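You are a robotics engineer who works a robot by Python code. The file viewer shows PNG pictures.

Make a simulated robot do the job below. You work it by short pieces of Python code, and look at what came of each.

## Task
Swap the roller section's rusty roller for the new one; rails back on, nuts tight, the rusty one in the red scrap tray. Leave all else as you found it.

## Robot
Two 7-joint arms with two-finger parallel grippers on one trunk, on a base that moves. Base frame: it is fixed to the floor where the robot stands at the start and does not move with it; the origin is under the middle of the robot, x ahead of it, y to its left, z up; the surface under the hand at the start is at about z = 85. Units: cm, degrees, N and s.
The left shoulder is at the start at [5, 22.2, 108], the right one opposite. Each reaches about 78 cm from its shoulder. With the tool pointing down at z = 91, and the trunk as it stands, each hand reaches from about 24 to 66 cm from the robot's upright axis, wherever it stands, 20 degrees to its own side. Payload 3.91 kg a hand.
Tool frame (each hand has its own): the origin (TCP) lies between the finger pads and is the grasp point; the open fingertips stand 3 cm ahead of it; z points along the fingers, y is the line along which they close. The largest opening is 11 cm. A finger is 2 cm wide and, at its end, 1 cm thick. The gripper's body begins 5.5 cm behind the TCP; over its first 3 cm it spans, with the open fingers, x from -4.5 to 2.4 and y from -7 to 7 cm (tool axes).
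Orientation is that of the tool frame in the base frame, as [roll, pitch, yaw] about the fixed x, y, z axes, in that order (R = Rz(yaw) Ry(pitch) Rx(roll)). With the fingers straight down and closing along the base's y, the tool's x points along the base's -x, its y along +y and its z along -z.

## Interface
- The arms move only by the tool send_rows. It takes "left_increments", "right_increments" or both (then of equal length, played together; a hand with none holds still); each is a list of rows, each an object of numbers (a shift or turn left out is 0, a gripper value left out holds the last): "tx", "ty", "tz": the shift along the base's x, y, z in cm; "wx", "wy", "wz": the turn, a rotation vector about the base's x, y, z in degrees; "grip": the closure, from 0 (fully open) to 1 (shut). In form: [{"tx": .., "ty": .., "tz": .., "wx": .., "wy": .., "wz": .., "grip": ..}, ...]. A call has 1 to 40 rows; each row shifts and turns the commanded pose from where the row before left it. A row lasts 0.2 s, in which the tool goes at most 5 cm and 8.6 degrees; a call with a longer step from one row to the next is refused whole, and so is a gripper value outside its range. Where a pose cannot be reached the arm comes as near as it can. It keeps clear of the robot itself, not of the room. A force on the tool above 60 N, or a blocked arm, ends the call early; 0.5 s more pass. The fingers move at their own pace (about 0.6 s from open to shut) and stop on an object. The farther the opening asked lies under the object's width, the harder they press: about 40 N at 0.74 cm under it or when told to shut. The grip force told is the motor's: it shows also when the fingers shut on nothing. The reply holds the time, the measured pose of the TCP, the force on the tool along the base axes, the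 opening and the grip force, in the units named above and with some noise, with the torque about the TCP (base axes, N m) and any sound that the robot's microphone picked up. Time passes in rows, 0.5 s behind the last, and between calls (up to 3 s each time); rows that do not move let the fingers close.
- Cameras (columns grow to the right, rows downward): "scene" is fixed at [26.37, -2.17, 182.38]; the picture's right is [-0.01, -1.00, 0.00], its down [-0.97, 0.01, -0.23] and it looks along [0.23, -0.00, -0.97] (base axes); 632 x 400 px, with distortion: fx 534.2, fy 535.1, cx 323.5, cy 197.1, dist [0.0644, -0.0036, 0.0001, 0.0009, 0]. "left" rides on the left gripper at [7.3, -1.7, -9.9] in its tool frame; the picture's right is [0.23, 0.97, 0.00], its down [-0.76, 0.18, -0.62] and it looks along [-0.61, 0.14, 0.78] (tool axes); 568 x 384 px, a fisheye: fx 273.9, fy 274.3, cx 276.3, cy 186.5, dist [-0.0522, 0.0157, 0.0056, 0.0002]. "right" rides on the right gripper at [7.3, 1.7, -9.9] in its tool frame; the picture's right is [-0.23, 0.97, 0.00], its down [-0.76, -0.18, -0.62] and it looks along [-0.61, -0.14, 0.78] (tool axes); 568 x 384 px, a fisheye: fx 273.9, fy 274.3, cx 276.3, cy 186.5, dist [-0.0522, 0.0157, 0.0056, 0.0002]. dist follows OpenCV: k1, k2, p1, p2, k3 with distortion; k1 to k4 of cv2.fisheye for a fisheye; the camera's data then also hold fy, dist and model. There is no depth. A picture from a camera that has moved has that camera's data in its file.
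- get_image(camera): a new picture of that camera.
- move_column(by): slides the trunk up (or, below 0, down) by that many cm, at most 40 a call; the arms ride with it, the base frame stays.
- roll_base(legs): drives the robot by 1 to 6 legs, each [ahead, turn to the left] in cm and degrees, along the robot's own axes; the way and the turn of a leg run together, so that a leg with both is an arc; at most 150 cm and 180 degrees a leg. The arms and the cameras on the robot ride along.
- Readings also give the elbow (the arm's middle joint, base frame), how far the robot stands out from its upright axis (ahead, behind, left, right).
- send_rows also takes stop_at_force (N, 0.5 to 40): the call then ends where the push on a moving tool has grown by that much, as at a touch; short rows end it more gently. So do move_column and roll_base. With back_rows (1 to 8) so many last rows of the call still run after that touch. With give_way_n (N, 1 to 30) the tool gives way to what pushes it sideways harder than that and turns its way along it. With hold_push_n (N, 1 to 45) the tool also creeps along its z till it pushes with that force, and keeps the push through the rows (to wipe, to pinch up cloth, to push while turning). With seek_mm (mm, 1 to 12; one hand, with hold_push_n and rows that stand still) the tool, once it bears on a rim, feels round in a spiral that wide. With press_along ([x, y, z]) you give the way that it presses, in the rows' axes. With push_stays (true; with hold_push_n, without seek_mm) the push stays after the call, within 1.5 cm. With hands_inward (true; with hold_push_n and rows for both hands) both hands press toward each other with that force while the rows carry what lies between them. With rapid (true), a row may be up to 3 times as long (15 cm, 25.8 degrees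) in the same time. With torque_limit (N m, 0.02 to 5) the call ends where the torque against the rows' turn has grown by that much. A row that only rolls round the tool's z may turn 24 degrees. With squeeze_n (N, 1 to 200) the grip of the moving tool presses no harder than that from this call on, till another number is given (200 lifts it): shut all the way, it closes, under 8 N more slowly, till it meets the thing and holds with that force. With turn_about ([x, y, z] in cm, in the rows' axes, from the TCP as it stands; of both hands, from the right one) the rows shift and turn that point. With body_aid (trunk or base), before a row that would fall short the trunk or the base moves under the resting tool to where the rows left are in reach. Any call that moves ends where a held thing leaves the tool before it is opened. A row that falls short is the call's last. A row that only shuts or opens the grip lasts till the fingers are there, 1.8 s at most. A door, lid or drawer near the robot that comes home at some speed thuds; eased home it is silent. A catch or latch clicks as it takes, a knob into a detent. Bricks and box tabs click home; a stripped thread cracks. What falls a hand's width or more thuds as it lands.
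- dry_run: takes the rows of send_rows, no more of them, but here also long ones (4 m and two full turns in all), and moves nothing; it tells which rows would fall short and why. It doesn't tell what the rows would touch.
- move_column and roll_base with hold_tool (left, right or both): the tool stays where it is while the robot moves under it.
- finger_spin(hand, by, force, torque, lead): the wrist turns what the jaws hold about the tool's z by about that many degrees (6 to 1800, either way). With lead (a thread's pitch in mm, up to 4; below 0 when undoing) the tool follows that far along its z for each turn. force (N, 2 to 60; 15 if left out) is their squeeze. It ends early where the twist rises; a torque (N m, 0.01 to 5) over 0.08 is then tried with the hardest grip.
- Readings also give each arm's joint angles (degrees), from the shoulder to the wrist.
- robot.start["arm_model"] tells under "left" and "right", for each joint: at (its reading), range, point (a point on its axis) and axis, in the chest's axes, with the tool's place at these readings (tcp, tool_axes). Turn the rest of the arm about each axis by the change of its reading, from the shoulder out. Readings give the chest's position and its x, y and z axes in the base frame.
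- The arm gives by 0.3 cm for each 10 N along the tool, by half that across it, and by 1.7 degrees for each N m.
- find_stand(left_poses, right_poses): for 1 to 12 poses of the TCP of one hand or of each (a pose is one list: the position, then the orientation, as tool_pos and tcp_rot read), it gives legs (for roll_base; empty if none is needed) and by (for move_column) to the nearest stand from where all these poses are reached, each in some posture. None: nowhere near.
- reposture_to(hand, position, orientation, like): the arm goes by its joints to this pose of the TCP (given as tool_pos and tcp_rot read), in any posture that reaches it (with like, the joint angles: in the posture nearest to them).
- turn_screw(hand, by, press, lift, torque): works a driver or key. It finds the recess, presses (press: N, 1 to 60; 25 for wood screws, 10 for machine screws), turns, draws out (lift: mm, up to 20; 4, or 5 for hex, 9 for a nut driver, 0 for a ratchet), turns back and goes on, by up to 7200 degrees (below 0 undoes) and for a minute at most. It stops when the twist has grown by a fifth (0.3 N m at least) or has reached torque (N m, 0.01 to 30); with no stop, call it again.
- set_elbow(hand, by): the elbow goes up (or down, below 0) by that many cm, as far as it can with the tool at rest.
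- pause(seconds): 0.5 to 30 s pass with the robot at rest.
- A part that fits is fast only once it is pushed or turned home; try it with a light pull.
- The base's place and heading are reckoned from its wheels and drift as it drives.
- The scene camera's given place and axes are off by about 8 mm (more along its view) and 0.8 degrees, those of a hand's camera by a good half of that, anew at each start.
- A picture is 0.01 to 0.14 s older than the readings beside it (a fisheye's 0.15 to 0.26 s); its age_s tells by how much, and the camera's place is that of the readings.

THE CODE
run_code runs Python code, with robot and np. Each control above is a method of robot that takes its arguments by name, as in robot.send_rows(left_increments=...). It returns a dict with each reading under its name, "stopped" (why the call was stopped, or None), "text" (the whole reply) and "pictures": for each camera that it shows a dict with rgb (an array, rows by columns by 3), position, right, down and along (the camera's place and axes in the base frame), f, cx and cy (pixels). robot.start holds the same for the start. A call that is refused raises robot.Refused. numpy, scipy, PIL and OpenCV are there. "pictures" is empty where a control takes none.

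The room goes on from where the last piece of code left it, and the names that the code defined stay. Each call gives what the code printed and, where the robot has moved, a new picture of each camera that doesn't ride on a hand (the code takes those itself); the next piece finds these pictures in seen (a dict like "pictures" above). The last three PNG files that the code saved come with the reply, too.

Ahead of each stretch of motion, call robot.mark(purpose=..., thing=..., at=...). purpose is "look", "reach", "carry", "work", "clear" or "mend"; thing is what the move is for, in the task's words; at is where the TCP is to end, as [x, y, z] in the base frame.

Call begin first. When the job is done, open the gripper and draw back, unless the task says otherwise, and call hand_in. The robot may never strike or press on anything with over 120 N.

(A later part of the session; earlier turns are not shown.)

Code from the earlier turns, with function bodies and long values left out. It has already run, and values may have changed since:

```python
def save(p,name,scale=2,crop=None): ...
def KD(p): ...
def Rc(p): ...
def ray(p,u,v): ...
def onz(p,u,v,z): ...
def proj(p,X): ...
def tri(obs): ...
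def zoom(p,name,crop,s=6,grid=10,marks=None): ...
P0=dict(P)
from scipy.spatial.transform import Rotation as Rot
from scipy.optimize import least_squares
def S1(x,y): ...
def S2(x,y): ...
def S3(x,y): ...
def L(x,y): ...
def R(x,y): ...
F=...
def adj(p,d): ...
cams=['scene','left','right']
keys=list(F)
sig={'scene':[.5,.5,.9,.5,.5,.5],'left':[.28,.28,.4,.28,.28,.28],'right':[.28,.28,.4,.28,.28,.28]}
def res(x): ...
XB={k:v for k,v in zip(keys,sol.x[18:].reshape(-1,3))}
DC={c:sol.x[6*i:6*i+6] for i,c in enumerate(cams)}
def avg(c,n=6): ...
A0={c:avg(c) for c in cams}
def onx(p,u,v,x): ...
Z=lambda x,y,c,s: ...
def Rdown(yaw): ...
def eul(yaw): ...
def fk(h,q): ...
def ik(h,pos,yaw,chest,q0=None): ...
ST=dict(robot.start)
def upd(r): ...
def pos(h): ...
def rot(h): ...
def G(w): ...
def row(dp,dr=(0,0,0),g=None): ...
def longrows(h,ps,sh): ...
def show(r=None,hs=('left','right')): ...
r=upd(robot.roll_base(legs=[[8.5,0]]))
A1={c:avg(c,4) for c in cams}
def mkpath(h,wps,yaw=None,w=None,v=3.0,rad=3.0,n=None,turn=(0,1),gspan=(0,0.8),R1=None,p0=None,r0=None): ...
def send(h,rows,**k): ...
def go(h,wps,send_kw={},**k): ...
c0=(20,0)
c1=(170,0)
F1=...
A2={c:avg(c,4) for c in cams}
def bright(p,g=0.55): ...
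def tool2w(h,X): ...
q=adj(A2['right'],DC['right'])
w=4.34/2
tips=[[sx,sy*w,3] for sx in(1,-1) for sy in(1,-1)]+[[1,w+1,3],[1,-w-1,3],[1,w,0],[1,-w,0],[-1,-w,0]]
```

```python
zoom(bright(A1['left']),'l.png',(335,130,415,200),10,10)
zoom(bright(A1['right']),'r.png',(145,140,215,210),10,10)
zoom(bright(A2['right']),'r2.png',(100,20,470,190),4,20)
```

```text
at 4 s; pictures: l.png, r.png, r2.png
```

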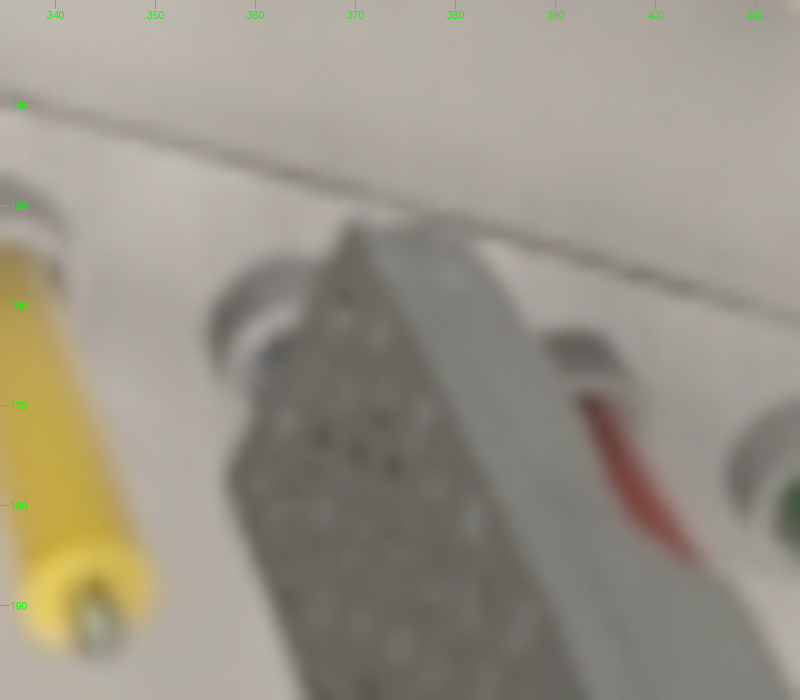

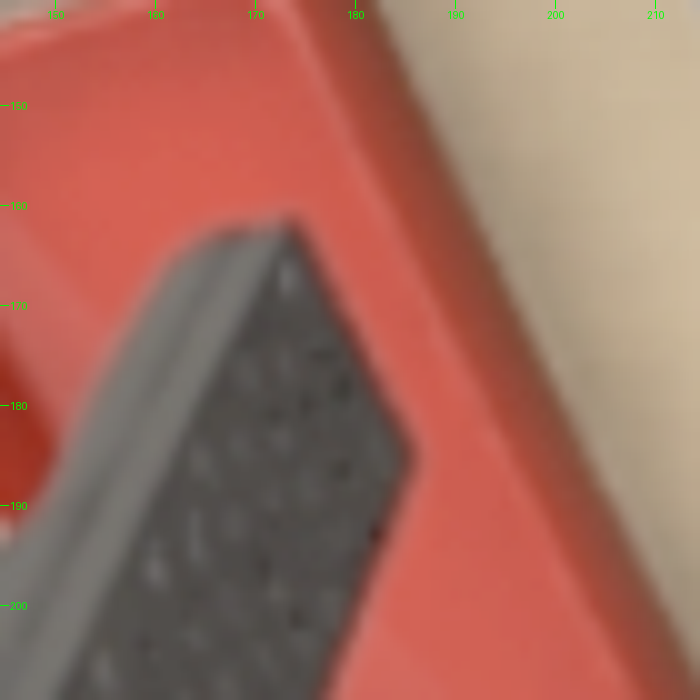

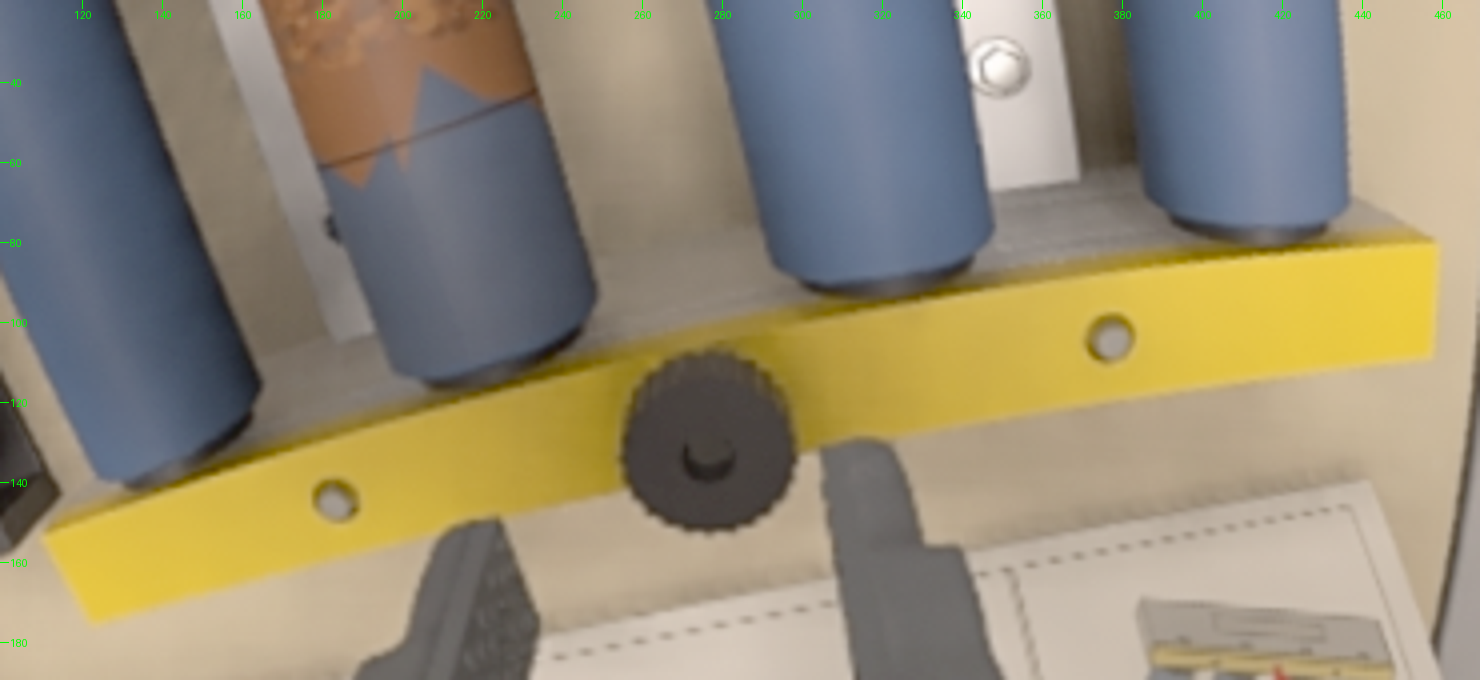

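```python
CT={}
for h,sy in (('left',-1),('right',1)):
    al=np.array([-0.6063,-0.1407*sy,0.7826]);ri=np.array([-0.2258*sy,0.9741,0]);al/=np.linalg.norm(al);ri-=al*(al@ri);ri/=np.linalg.norm(ri)
    CT[h]=dict(A0[h],position=np.array([7.27,1.68*sy,-9.86]),right=ri,down=np.cross(al,ri),along=al)
TIP={'right':[(4.34,1,-1,(224.4,148.2)),(4.34,-1,-1,(234.6,174.8)),(4.34,1,1,(304.5,130.9)),(11,1,-1,Z(295,214,(145,140),10)),(11,-1,-1,Z(419,455,(145,140),10)),(11,1,1,(364.25,121.25)),(11,-1,1,(365.5,148.75))],
'left':[(11,1,-1,(168.7,109.1)),(11,-1,-1,(167.7,139.5)),(11,1,1,Z(353,217,(335,130),10)),(11,-1,1,Z(224,472,(335,130),10))]}
c2=(100,20)
VIEWS=[('scene',P0['scene'],{k:F[k]['scene'] for k in F if 'scene' in F[k]},1),
('left',P0['left'],dict({k:F[k]['left'] for k in F if 'left' in F[k]},nutNt=(149,65.75)),1),
('right',P0['right'],dict({k:F[k]['right'] for k in F if 'right' in F[k]},nutNt=(394.5,41.25)),1),
('left',A1['left'],F1['left'],0),('right',A1['right'],F1['right'],0),
('right',A2['right'],dict(nutFt=Z(709,455,c2,4),pinFR=Z(335,500,c2,4),pinFL=Z(1110,338,c2,4),F_Ln=Z(1438,242,c2,4),F_Lf=Z(1433,357,c2,4),F_Rn=Z(43,536,c2,4),F_Rf=Z(92,624,c2,4),scFL=Z(1000,67,c2,4)),0)]
def model(m):
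    cx,cy,yw,a,hw,hl,po,zt,zs,zn,sx,sz,nx,ny,nyaw,nl,nz=m
    M={}
    for s,sg in(('N',-1),('F',1)):
        M['nut'+s]=[sg*a,0,zs];M['nut'+s+'t']=[sg*a,0,zn]
        for t,tg in(('L',1),('R',-1)):
            M['pin'+s+t]=[sg*a,tg*po,zt];M['sc'+s+t]=[sg*sx,tg*po,sz]
            M[s+'_'+t+'n']=[sg*a-hw,tg*hl,zt];M[s+'_'+t+'f']=[sg*a+hw,tg*hl,zt]
    Rz=Rot.from_euler('z',yw,degrees=True).as_matrix()
    M={k:Rz@np.array(v)+[cx,cy,0] for k,v in M.items()}
    d=np.array([np.cos(np.radians(nyaw)),np.sin(np.radians(nyaw)),0])*nl
    M['axN']=np.array([nx,ny,nz])-d;M['axF']=np.array([nx,ny,nz])+d
    return M
m0=np.array([48.15,4.83,0,11.05,1.2,14,7,91.6,93.1,93.3,7,85.9,48.2,-16.4,0,11.9,87.6])
def wshift(p,d):
    q=dict(p);Rr=Rot.from_rotvec(np.radians(d[3:6])).as_matrix()
    q['position']=np.array(p['position'])+d[:3];q['right'],q['down'],q['along']=(Rr@Rc(p)).T;return q
def viewcam(x,i):
    c,p,ob,pre=VIEWS[i];q=adj(p,x[6*cams.index(c):][:6])
    if c!='scene':
        q=wshift(q,x[40+6*i:][:6])
        if pre:
            dr=x[37:40];pp=q['position'];q=wshift(q,np.array([dr[0]-np.radians(dr[2])*pp[1],dr[1]+np.radians(dr[2])*pp[0],0,0,0,dr[2]]))
    return q
EXTRA=lambda x:[]
def res2(x):
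    out=[]
    for i,c in enumerate(cams): out+=list(x[6*i:6*i+6]/np.array(sig[c]))
    M=model(x[18:35]);fw,fz=x[35:37];out+=[(fw-1)/.08,(fz-3)/.08];out+=list(x[37:40]/[.15,.1,.15])
    for i,(c,p,ob,pre) in enumerate(VIEWS):
        out+=list(x[40+6*i:][:6]/[.06,.06,.06,.07,.07,.07]);q=viewcam(x,i)
        ks=list(ob);out+=list(((proj(q,[M[k] for k in ks])-np.array([ob[k] for k in ks]))/0.4).ravel())
    for h in TIP:
        q=adj(CT[h],x[6*cams.index(h):][:6])
        for w,sx,sy,uv in TIP[h]: out+=list((proj(q,[sx*fw,sy*w/2,fz])[0]-uv)/0.6)
    return np.array(out+EXTRA(x))
def BA():
    global X,DC,XB,MM
    s=least_squares(res2,np.r_[np.zeros(18),m0,1,3,0,0,0,np.zeros(6*len(VIEWS))],loss='soft_l1');X=s.x
    sd=np.sqrt(np.diag(np.linalg.inv(s.jac.T@s.jac)))
    DC={c:X[6*i:6*i+6] for i,c in enumerate(cams)};MM=X[18:35];XB=model(MM)
    print('cost',s.cost,len(s.fun));print(X[:18].reshape(3,6).round(2))
    print([(n,round(float(a),2),round(float(b),2)) for n,a,b in zip('cx cy yw a hw hl po zt zs zn sx sz nx ny nyaw nl nz fw fz dx dy dyaw'.split(),X[18:40],sd[18:40])])
    print({k:XB[k].round(2).tolist() for k in('nutFt','nutNt')});return s
s=BA();print(s.fun[-22:].round(1))
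```

```text
cost 46.85125507713648 235
[[-0.05 -0.34  0.3   0.55  0.14  0.53]
 [ 0.28  0.07  0.54 -0.14  0.42 -0.24]
 [ 0.54 -0.38 -0.28 -0.09 -0.19  0.21]]
[('cx', 48.27, 0.06), ('cy', 5.35, 0.06), ('yw', 0.07, 0.13), ('a', 11.0, 0.04), ('hw', 1.2, 0.01), ('hl', 14.0, 0.05), ('po', 7.01, 0.03), ('zt', 91.65, 0.14), ('zs', 93.16, 0.15), ('zn', 93.35, 0.14), ('sx', 6.99, 0.03), ('sz', 85.93, 0.16), ('nx', 48.35, 0.09), ('ny', -15.76, 0.11), ('nyaw', -0.12, 0.19), ('nl', 11.86, 0.06), ('nz', 87.64, 0.21), ('fw', 0.92, 0.01), ('fz', 2.99, 0.08), ('dx', 0.09, 0.08), ('dy', -0.02, 0.08), ('dyaw', 0.1, 0.08)]
{'nutFt': [59.26, 5.36, 93.35], 'nutNt': [37.27, 5.34, 93.35]}
[ 1.3 -0.1  1.4 -0.6 -2.2  1.  -0.5  0.1 -0.7 -0.3 -0.5 -0.9  0.8  1.4
  0.3  0.3 -0.1  0.2 -0.2 -0.5  0.5  0. ]
at 4 s; pictures: none, as the robot has not moved
```

```python
def cpose(h,p=None):
    """TCP position from the hand camera's given place"""
    p=robot.get_image(camera=h)['pictures'][h] if p is None else p
    Rt=Rc(p)@Rc(CT[h]).T
    return np.array(p['position'])-Rt@CT[h]['position']
def best(h): return (pos(h)+cpose(h))/2
print(cpose('right'),pos('right'))
robot.mark(purpose='reach',thing='far nut',at=[59.26,5.36,95.3])
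go('right',[[59.26,5.36,97],[59.26,5.36,95.3]],yaw=-40,w=4.0,p0=best('right'),rad=1)
A3={c:avg(c,4) for c in cams}
q=adj(A3['right'],DC['right']);print(cpose('right'))
zoom(bright(A3['right']),'r.png',(100,0,480,280),4,20,marks=proj(q,list(XB.values())))
```

```text
[59.26185232  4.75892672 98.6286565 ] [59.29  4.84 98.63]
stopped: None
right [59.26, 5.41, 95.27] [-179.9, 0.1, 139.9] F [-0.6, 0.5, 0.3] T [0.02, 0.02, 0.0] w 4.02 gf 0.0 q [101.4, -3.7, -96.7, 55.7, -76.6, 90.5, -81.0]
  | time_s: 5.6
  | right joints allow a turn about the tool's z of: [260.0, -90.0]
  | chest position: [8.72, 0.05, 107.9]
[59.34299375  5.37160729 95.19543939]
at 6 s; pictures: scene, r.png
```

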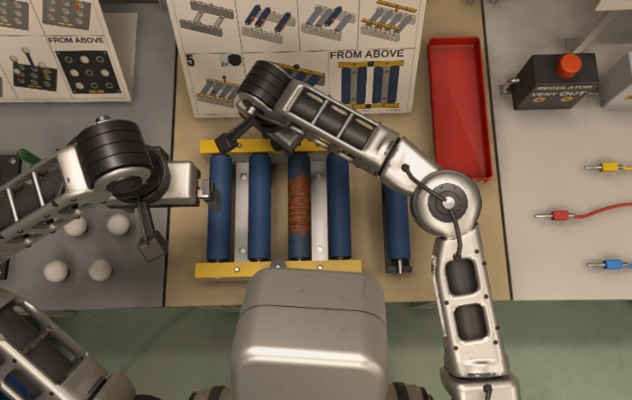

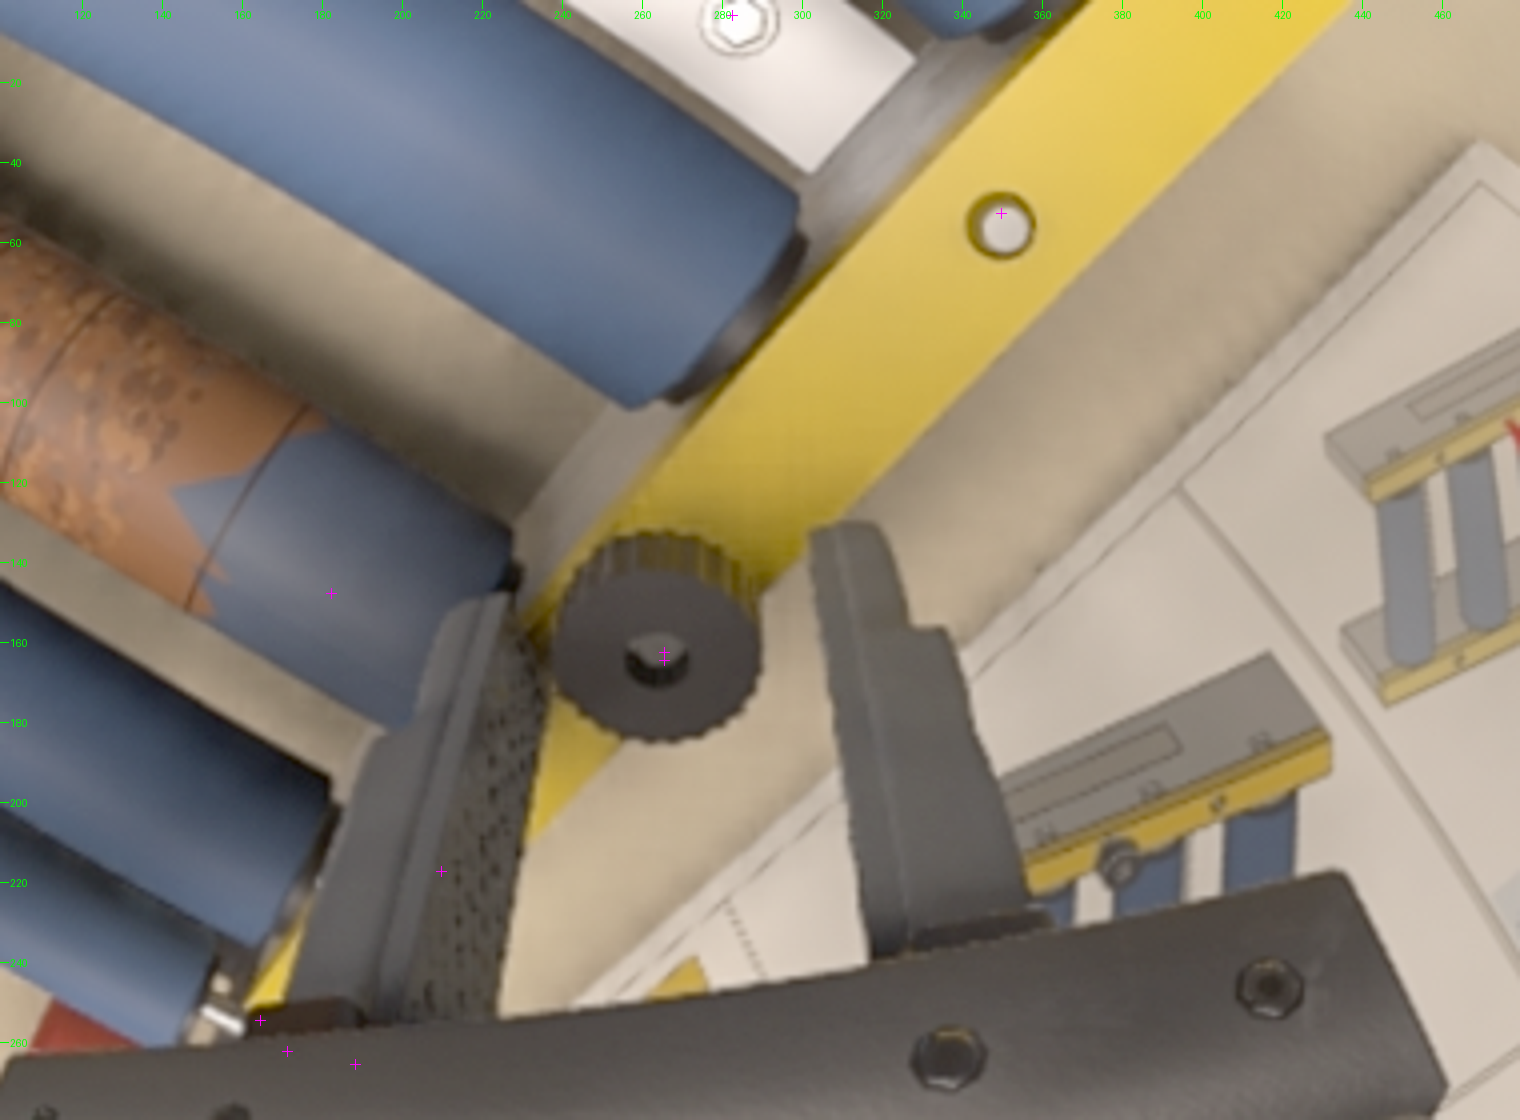

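```python
c3=(100,0)
VIEWS.append(('right',A3['right'],dict(nutFt=Z(657,657,c3,4),pinFL=Z(1001,226,c3,4),scFL=Z(739,19,c3,4)),0))
TIP['right']+=[(4.02,1,-1,Z(509,590,c3,4)),(4.02,1,1,Z(807,529,c3,4))]
s=BA()
qt=adj(CT['right'],DC['right'])
def intool(h,u,v,z):
    o,d=ray(adj(CT[h],DC[h]),u,v);return o+d*(z-o[2])/d[2]
for z in (1.7,1.9,2.1):
    print(z,intool('right',*Z(657,657,c3,4),z).round(2),np.linalg.norm(intool('right',*Z(553,660,c3,4),z)-intool('right',*Z(763,655,c3,4),z)))
print(X[40:].reshape(-1,6).round(2))
q=viewcam(X,len(VIEWS)-1)
print('hole dia',np.linalg.norm(onz(q,*Z(966,226,c3,4),91.65)-onz(q,*Z(1036,226,c3,4),91.65)),'pin',np.linalg.norm(onz(q,*Z(981,229,c3,4),91.65)-onz(q,*Z(1031,229,c3,4),91.65)))
```

```text
cost 62.21824850817305 251
[[-0.03 -0.35  0.23  0.54  0.16  0.56]
 [ 0.28  0.07  0.55 -0.14  0.41 -0.23]
 [ 0.54 -0.38 -0.27 -0.1  -0.22  0.18]]
[('cx', 48.29, 0.05), ('cy', 5.32, 0.05), ('yw', 0.04, 0.12), ('a', 11.01, 0.04), ('hw', 1.2, 0.01), ('hl', 14.02, 0.04), ('po', 7.02, 0.02), ('zt', 91.59, 0.13), ('zs', 93.1, 0.14), ('zn', 93.22, 0.13), ('sx', 7.01, 0.03), ('sz', 85.85, 0.16), ('nx', 48.37, 0.08), ('ny', -15.83, 0.11), ('nyaw', -0.15, 0.19), ('nl', 11.88, 0.06), ('nz', 87.57, 0.2), ('fw', 0.92, 0.01), ('fz', 2.99, 0.08), ('dx', 0.08, 0.08), ('dy', -0.02, 0.07), ('dyaw', 0.08, 0.08)]
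{'nutFt': [59.3, 5.32, 93.22], 'nutNt': [37.28, 5.31, 93.22]}
1.7 [ 0.23 -0.1   1.7 ] 2.678032334068144
1.9 [ 0.1  -0.14  1.9 ] 2.7244797075903073
2.1 [-0.03 -0.18  2.1 ] 2.7709270811124695
[[-0.   -0.   -0.   -0.   -0.   -0.  ]
 [-0.01 -0.02  0.03 -0.02 -0.01  0.02]
 [ 0.02  0.01 -0.01  0.01 -0.01 -0.01]
 [ 0.02 -0.01 -0.06  0.02  0.   -0.03]
 [-0.03 -0.09  0.04 -0.    0.01 -0.09]
 [ 0.01  0.05 -0.05  0.01 -0.    0.01]
 [-0.02  0.03  0.03 -0.02  0.02  0.06]]
hole dia 0.9097277572863577 pin 0.6518702515652967
at 6 s; pictures: none, as the robot has not moved
```

```python
robot.mark(purpose='work',thing='far nut',at=[59.2,5.3,95.25])
send('right',[row([-0.07,-0.09,0],g=G(3.4)),row([0,0,0],g=1),row([0,0,0]),row([0,0,0])],squeeze_n=25)
A4=avg('right',4);print(cpose('right'))
zoom(bright(A4),'r.png',(180,100,360,240),7,10,marks=proj(qt,[[0,0,2.0]]))
```

```text
stopped: None
right [59.24, 5.28, 95.36] [-179.9, 0.2, 139.8] F [0.2, -0.1, 1.0] T [0.09, -0.02, 0.04] w 2.61 gf 22.8 q [101.5, -3.4, -96.6, 56.2, -76.6, 90.5, -80.7]
  | time_s: 6.9
  | right joints allow a turn about the tool's z of: [260.0, -90.0]
  | chest position: [8.71, 0.05, 107.9]
[59.22815723  5.28503667 95.37144438]
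at 7 s; pictures: scene, r.png
```

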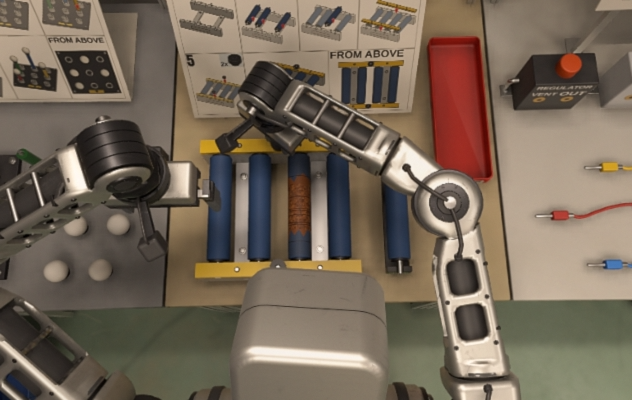

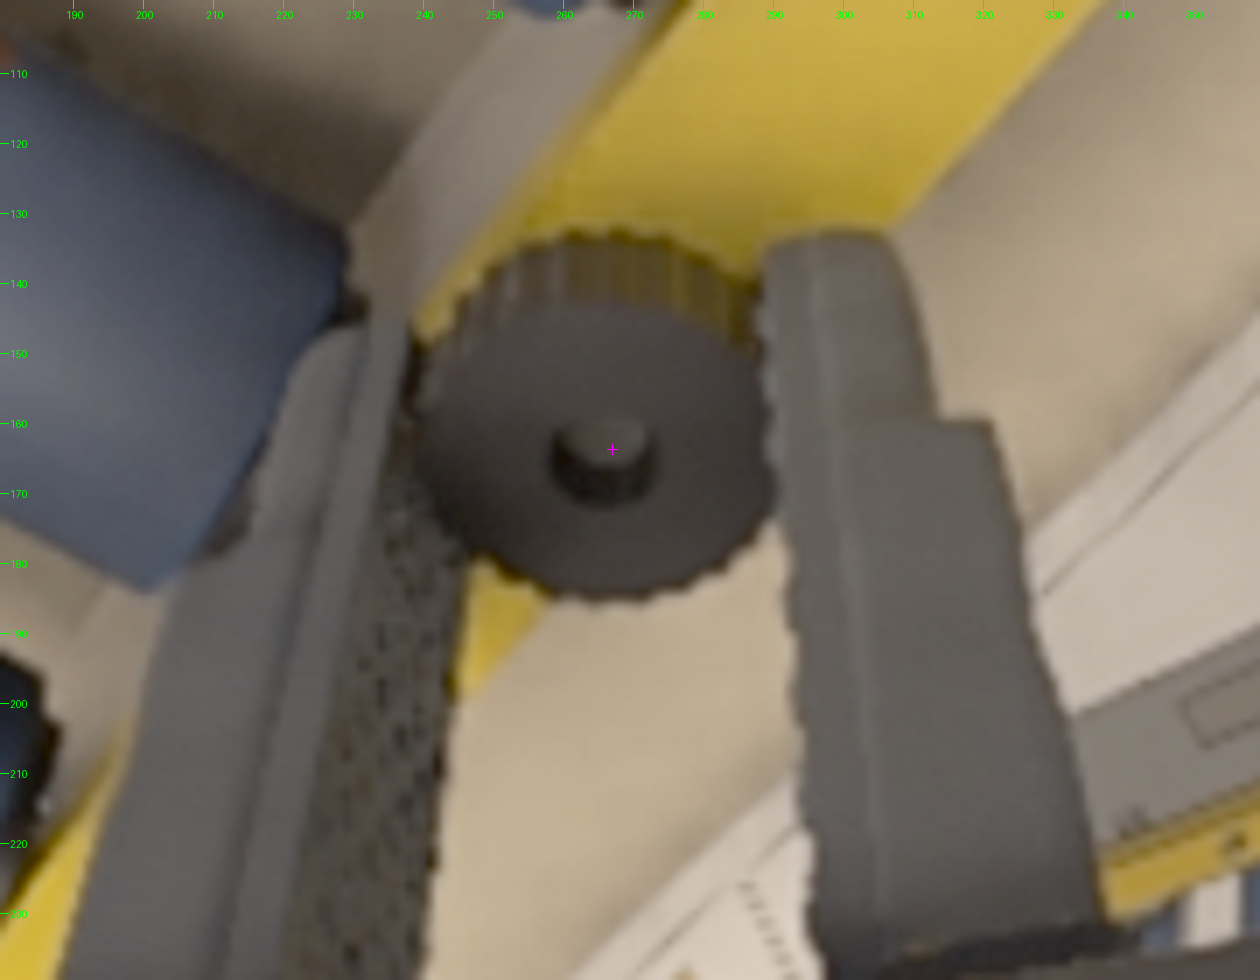

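```python
def spin(h,**k):
    r=robot.finger_spin(hand=h,**k);show(r,(h,))
    for l in r['text'].split('\n'):
        if not l.startswith(('left_','right_','trunk travel','robot x','stands','chest axes')): print('  |',l)
    return r
r=spin('right',by=-360,force=25,torque=1.0,lead=-1.25)
A5=avg('right',4);print(cpose('right'))
q=adj(A5,DC['right'])
zoom(bright(A5),'r.png',(100,0,480,280),4,20,marks=proj(q,list(XB.values())))
```

```text
stopped: None
right [58.99, 5.52, 95.62] [179.4, 0.5, 140.4] F [0.6, 1.6, 0.3] T [-0.04, 0.02, 0.01] w 4.16 gf 0.0 q [99.1, -2.9, -91.4, 57.4, -82.0, 92.9, -79.9]
  | time_s: 22.4
  | chest position: [8.71, 0.05, 107.91]
  | fingers rolled: -360.0
  | strokes: 3
[59.00497901  5.35476663 95.69348599]
at 22 s; pictures: scene, r.png
```

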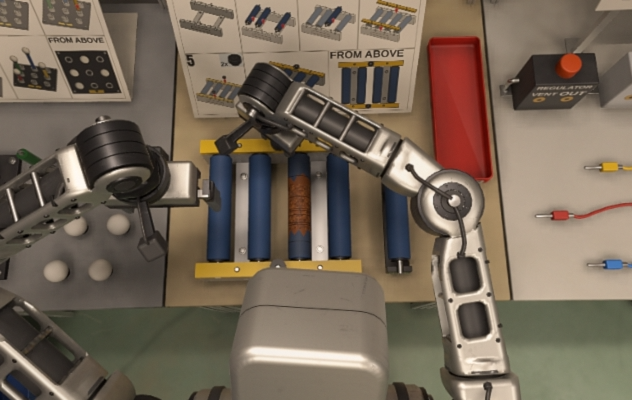

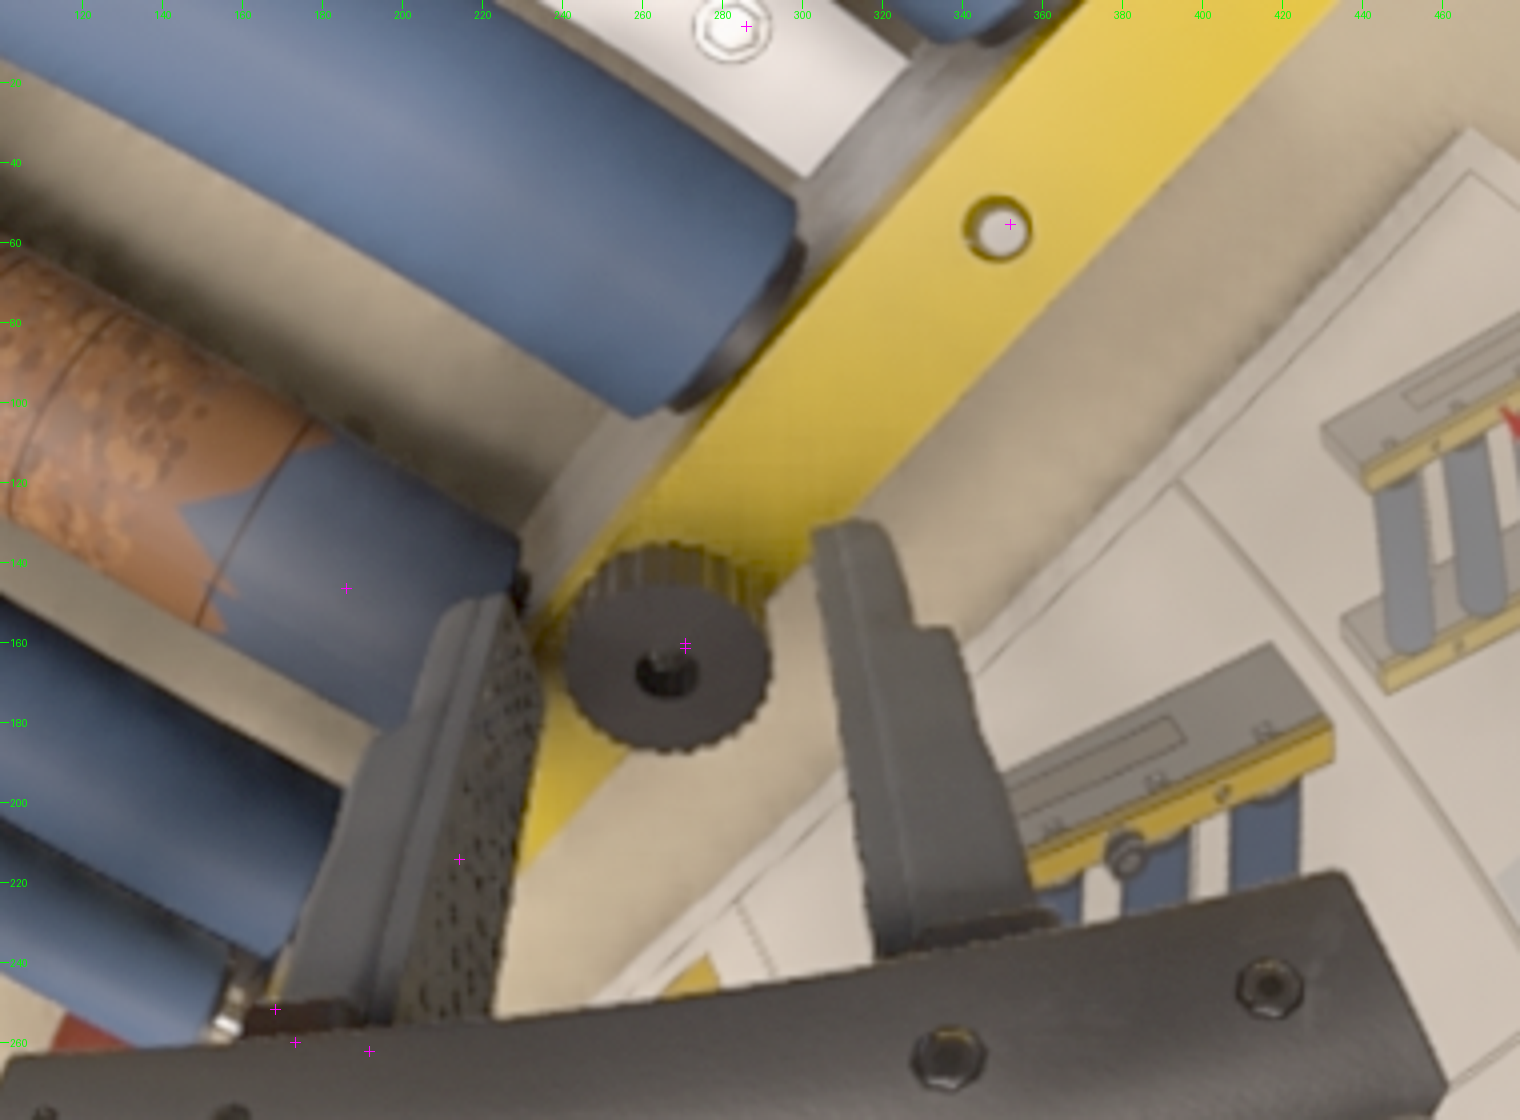

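```python
A5b=avg('right',6)
zoom(bright(A5b,.45),'r.png',(220,120,320,200),10,10)
zoom(bright(A3['right'],.45),'r0.png',(220,120,320,200),10,10)
Al=avg('left',4);zoom(bright(Al),'l.png',(100,130,220,230),8,10)
print(A5b['age_s'],A5b['position'],A5['position'])
for z in (1.5,1.7,1.9,2.1):
    print(z,intool('right',*Z(667,669,c3,4),z).round(2),tool2w('right',intool('right',*Z(667,669,c3,4),z)).round(2),np.linalg.norm(intool('right',*Z(562,672,c3,4),z)-intool('right',*Z(773,666,c3,4),z)))
```

```text
0.176 [ 54.38  11.3  105.5 ] [ 54.38  11.3  105.5 ]
1.5 [0.15 0.02 1.5 ] [58.9   5.64 94.12] 2.6620602127810375
1.7 [ 0.02 -0.02  1.7 ] [58.98  5.52 93.92] 2.7090454733351472
1.9 [-0.11 -0.06  1.9 ] [59.06  5.41 93.72] 2.756030733889257
2.1 [-0.24 -0.1   2.1 ] [59.14  5.29 93.52] 2.8030159944433666
at 22 s; pictures: r.png, r0.png, l.png
```

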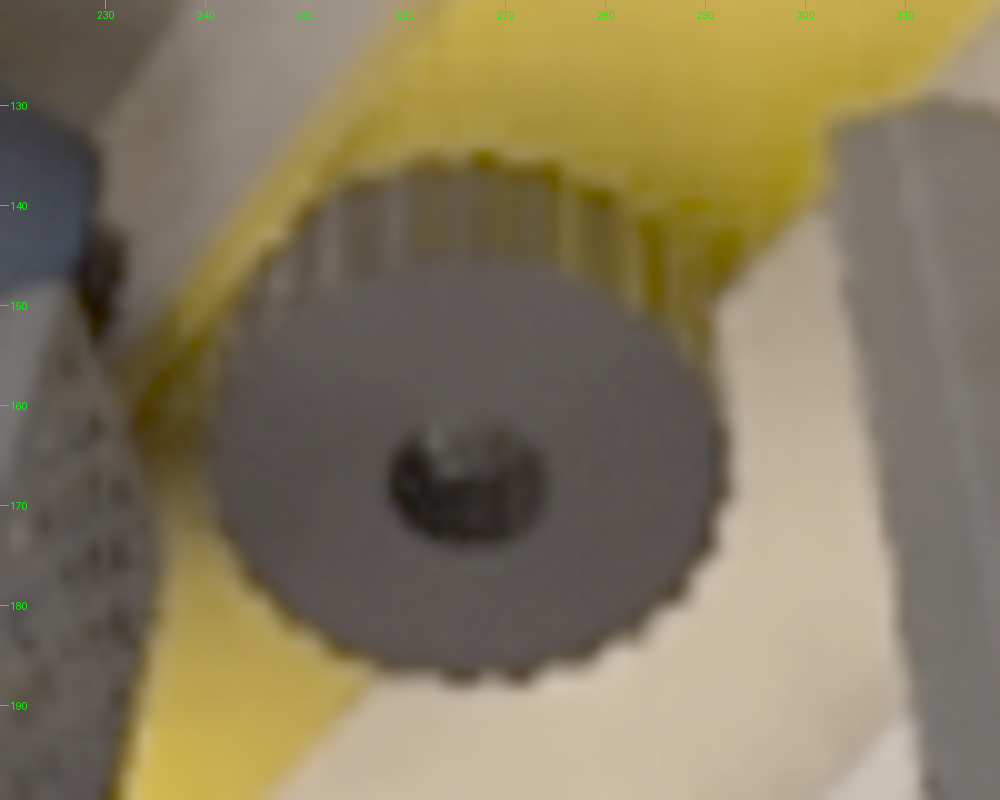

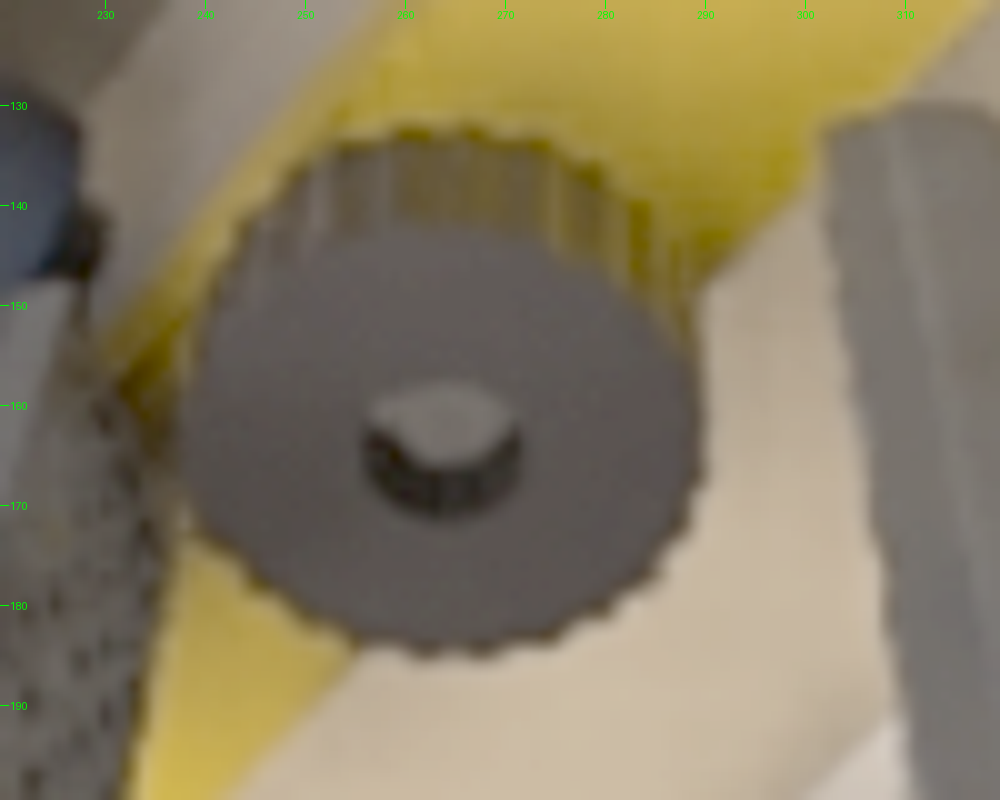

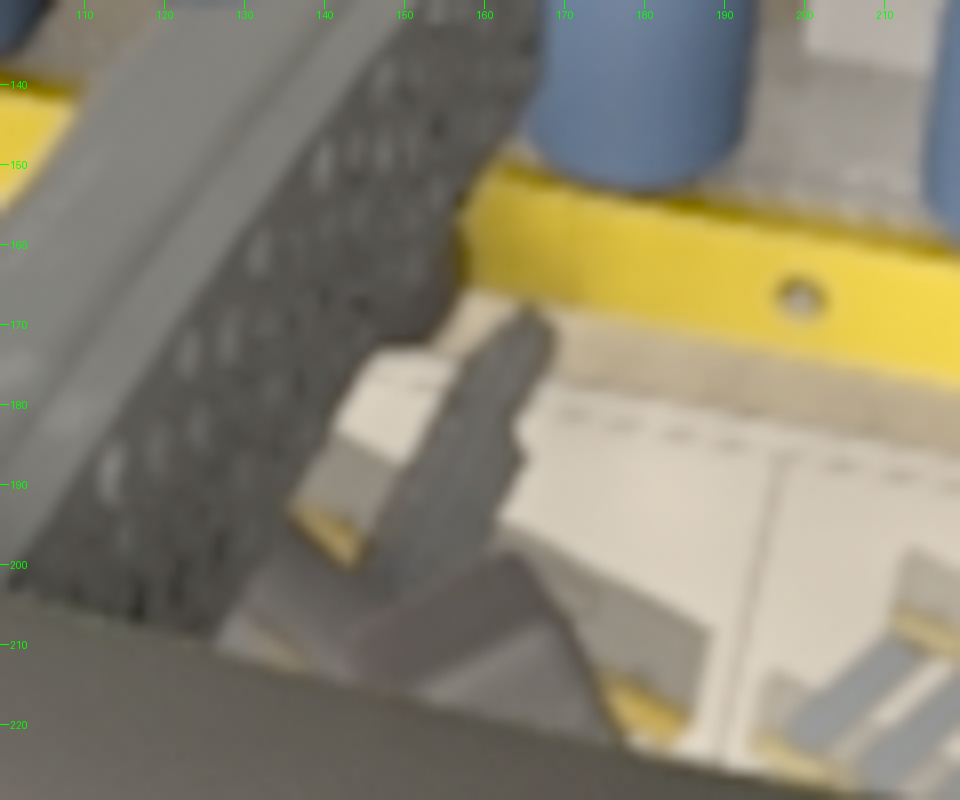

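```python
r=spin('right',by=-1080,force=20,lead=-2.0)
A6=avg('right',4);print(cpose('right'))
q=adj(A6,DC['right'])
zoom(bright(A6),'r.png',(100,0,480,280),4,20,marks=proj(q,list(XB.values())))
```

```text
stopped: it has come off its thread and is still held
right [59.01, 5.38, 96.67] [178.8, 0.3, 140.9] F [0.6, 0.2, 0.4] T [0.0, 0.01, -0.01] w 2.67 gf 17.1 q [97.8, -2.5, -86.7, 57.7, -85.3, 95.5, -80.2]
  | time_s: 65.4
  | chest position: [8.72, 0.05, 107.9]
  | fingers rolled: -1080.0
  | strokes: 7
  | stopped: it has come off its thread and is still held
[59.11100024  5.28739561 96.63376638]
at 65 s; pictures: scene, r.png
```

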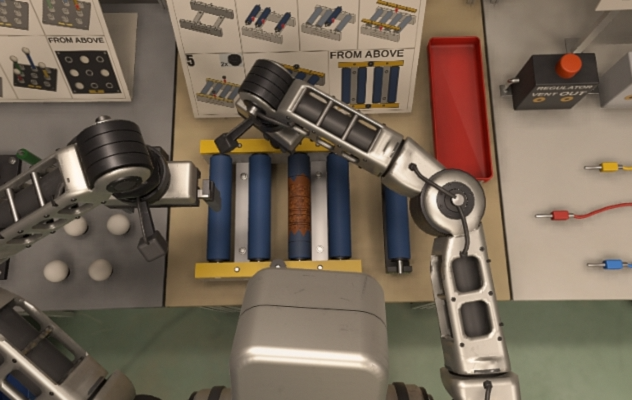

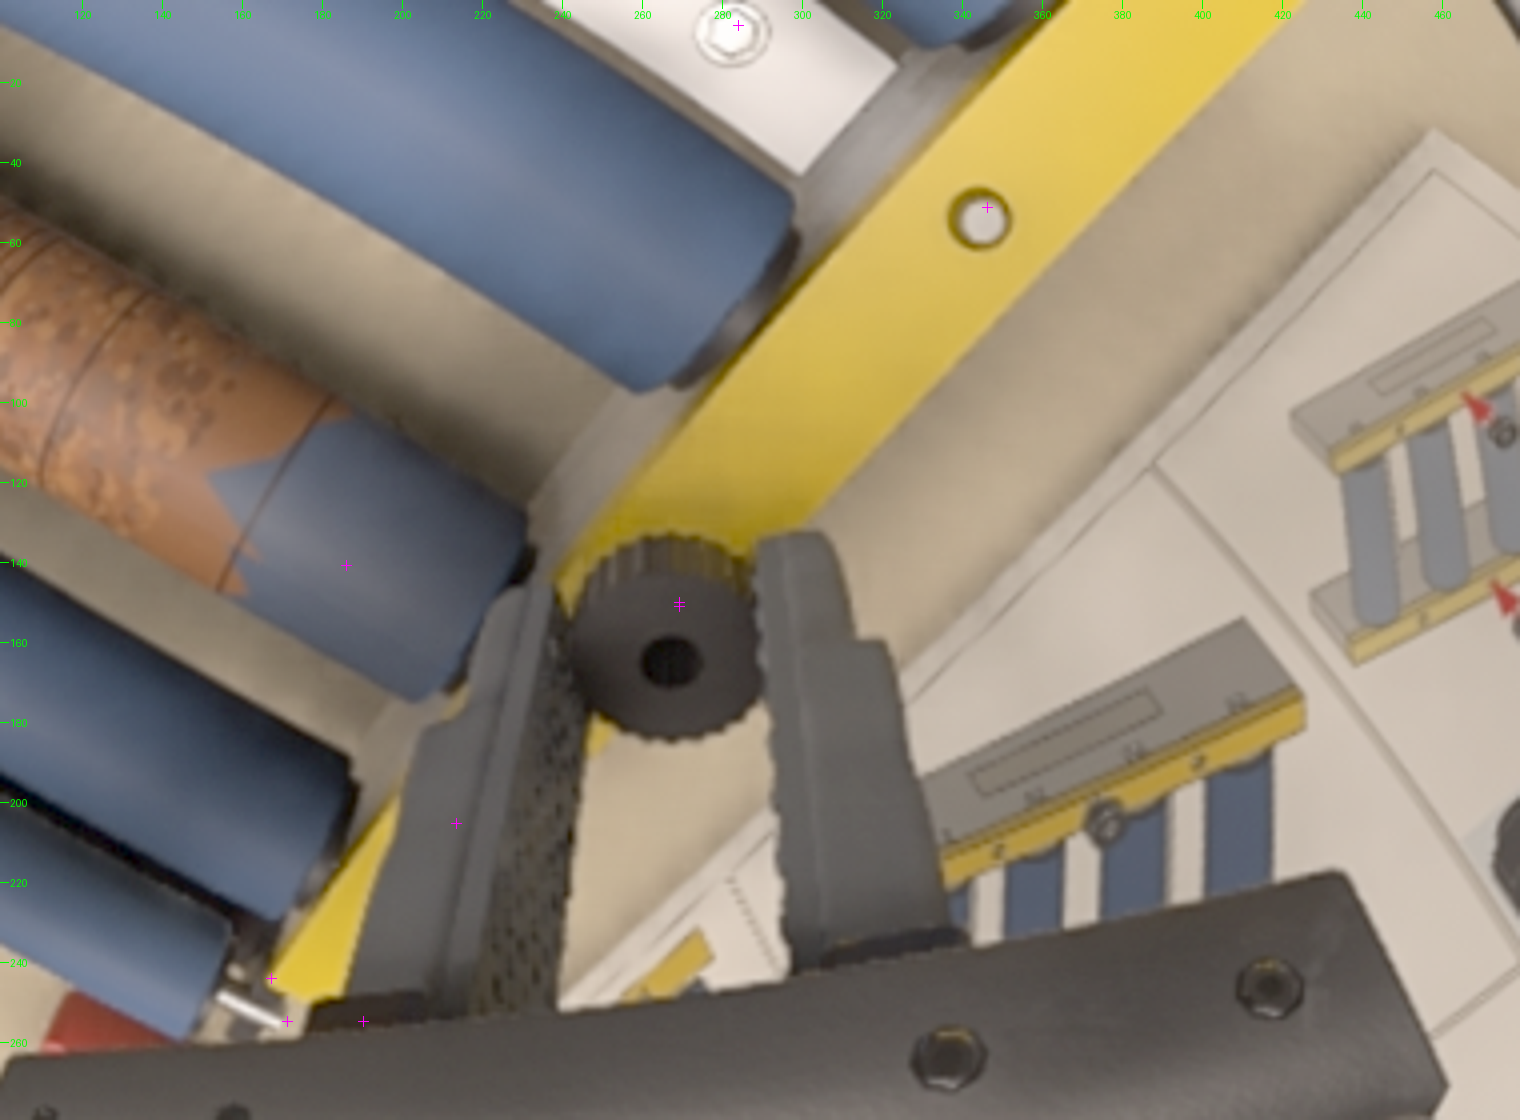

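```python
NUTF_PARK=[47.0,-25.0]
robot.mark(purpose='carry',thing='far nut',at=NUTF_PARK+[88.7])
r=send('right',[row([0,0,.45]),row([0,0,.5])],stop_at_force=6)
if r['stopped'] is None:
    p=best('right')
    go('right',[[p[0],p[1],100.5],NUTF_PARK+[100],NUTF_PARK+[89.6]],yaw=0,p0=p,rad=[2.5,5],v=4,turn=(.05,.85))
    A7={c:avg(c,4) for c in cams}
    zoom(bright(A7['right'],.7),'r.png',(60,0,520,300),3,20)
    zoom(A7['scene'],'s.png',(190,125,420,205),6,10)
```

```text
stopped: None
right [59.04, 5.37, 97.64] [178.8, 0.3, 140.9] F [0.3, 0.2, -0.2] T [0.02, -0.02, 0.02] w 2.67 gf 24.2 q [98.7, -2.7, -86.2, 57.1, -84.8, 96.4, -80.5]
  | time_s: 66.3
  | right joints allow a turn about the tool's z of: [250.0, -90.0]
  | chest position: [8.72, 0.05, 107.9]
stopped: None
right [46.95, -24.93, 89.57] [-179.8, -0.2, 179.8] F [0.3, -0.6, -0.3] T [-0.01, 0.0, 0.01] w 2.63 gf 23.5 q [87.0, 62.4, -84.9, 118.4, -90.0, 93.1, -123.9]
  | time_s: 69.5
  | right joints allow a turn about the tool's z of: [290.0, -40.0]
  | chest position: [8.6, -0.01, 107.78]
at 70 s; pictures: scene, r.png, s.png
```

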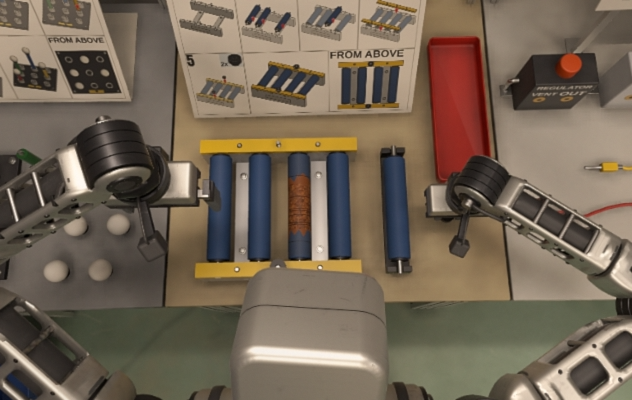

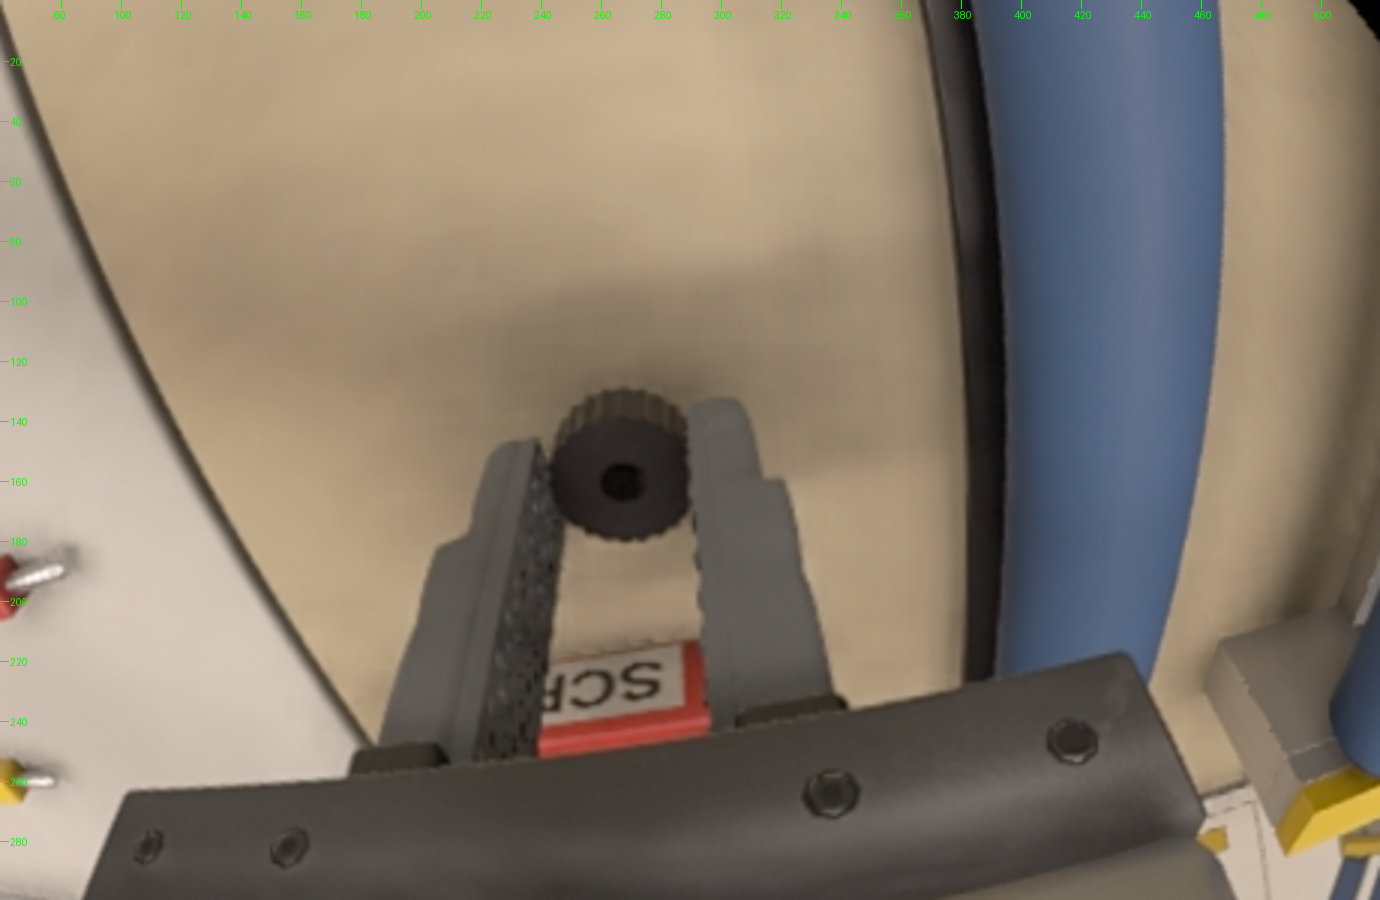

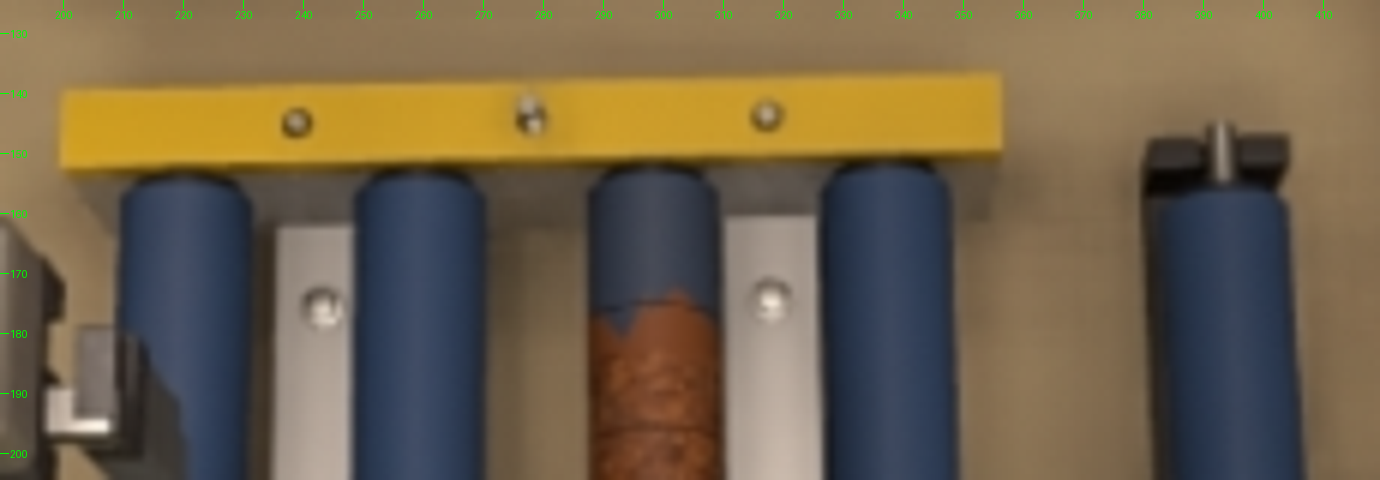

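```python
r=send('right',[row([0,0,-.12])]*13,stop_at_force=2.5)
A8=avg('right',4);print(cpose('right'))
zoom(bright(A8),'r.png',(180,100,360,240),7,10,marks=proj(qt,[[0,0,2.0]]))
```

```text
stopped: stopped in row 6 (right hand): the force on the tool changed by as much as was asked; the commanded pose now lies on the row's line, as far along as the tool got
right [46.87, -24.96, 89.1] [-179.8, -0.2, 179.8] F [0.5, 0.0, 0.5] T [0.01, -0.03, -0.01] w 2.63 gf 23.4 q [86.5, 62.4, -85.1, 118.4, -90.5, 92.7, -123.9]
  | time_s: 71.2
  | right joints allow a turn about the tool's z of: [290.0, -40.0]
  | chest position: [8.59, 0.0, 107.78]
  | stopped in row 6 (right hand): the force on the tool changed by as much as was asked; the commanded pose now lies on the row's line, as far along as the tool got
[ 46.87077627 -24.85923666  89.14983569]
at 71 s; pictures: scene, r.png
```

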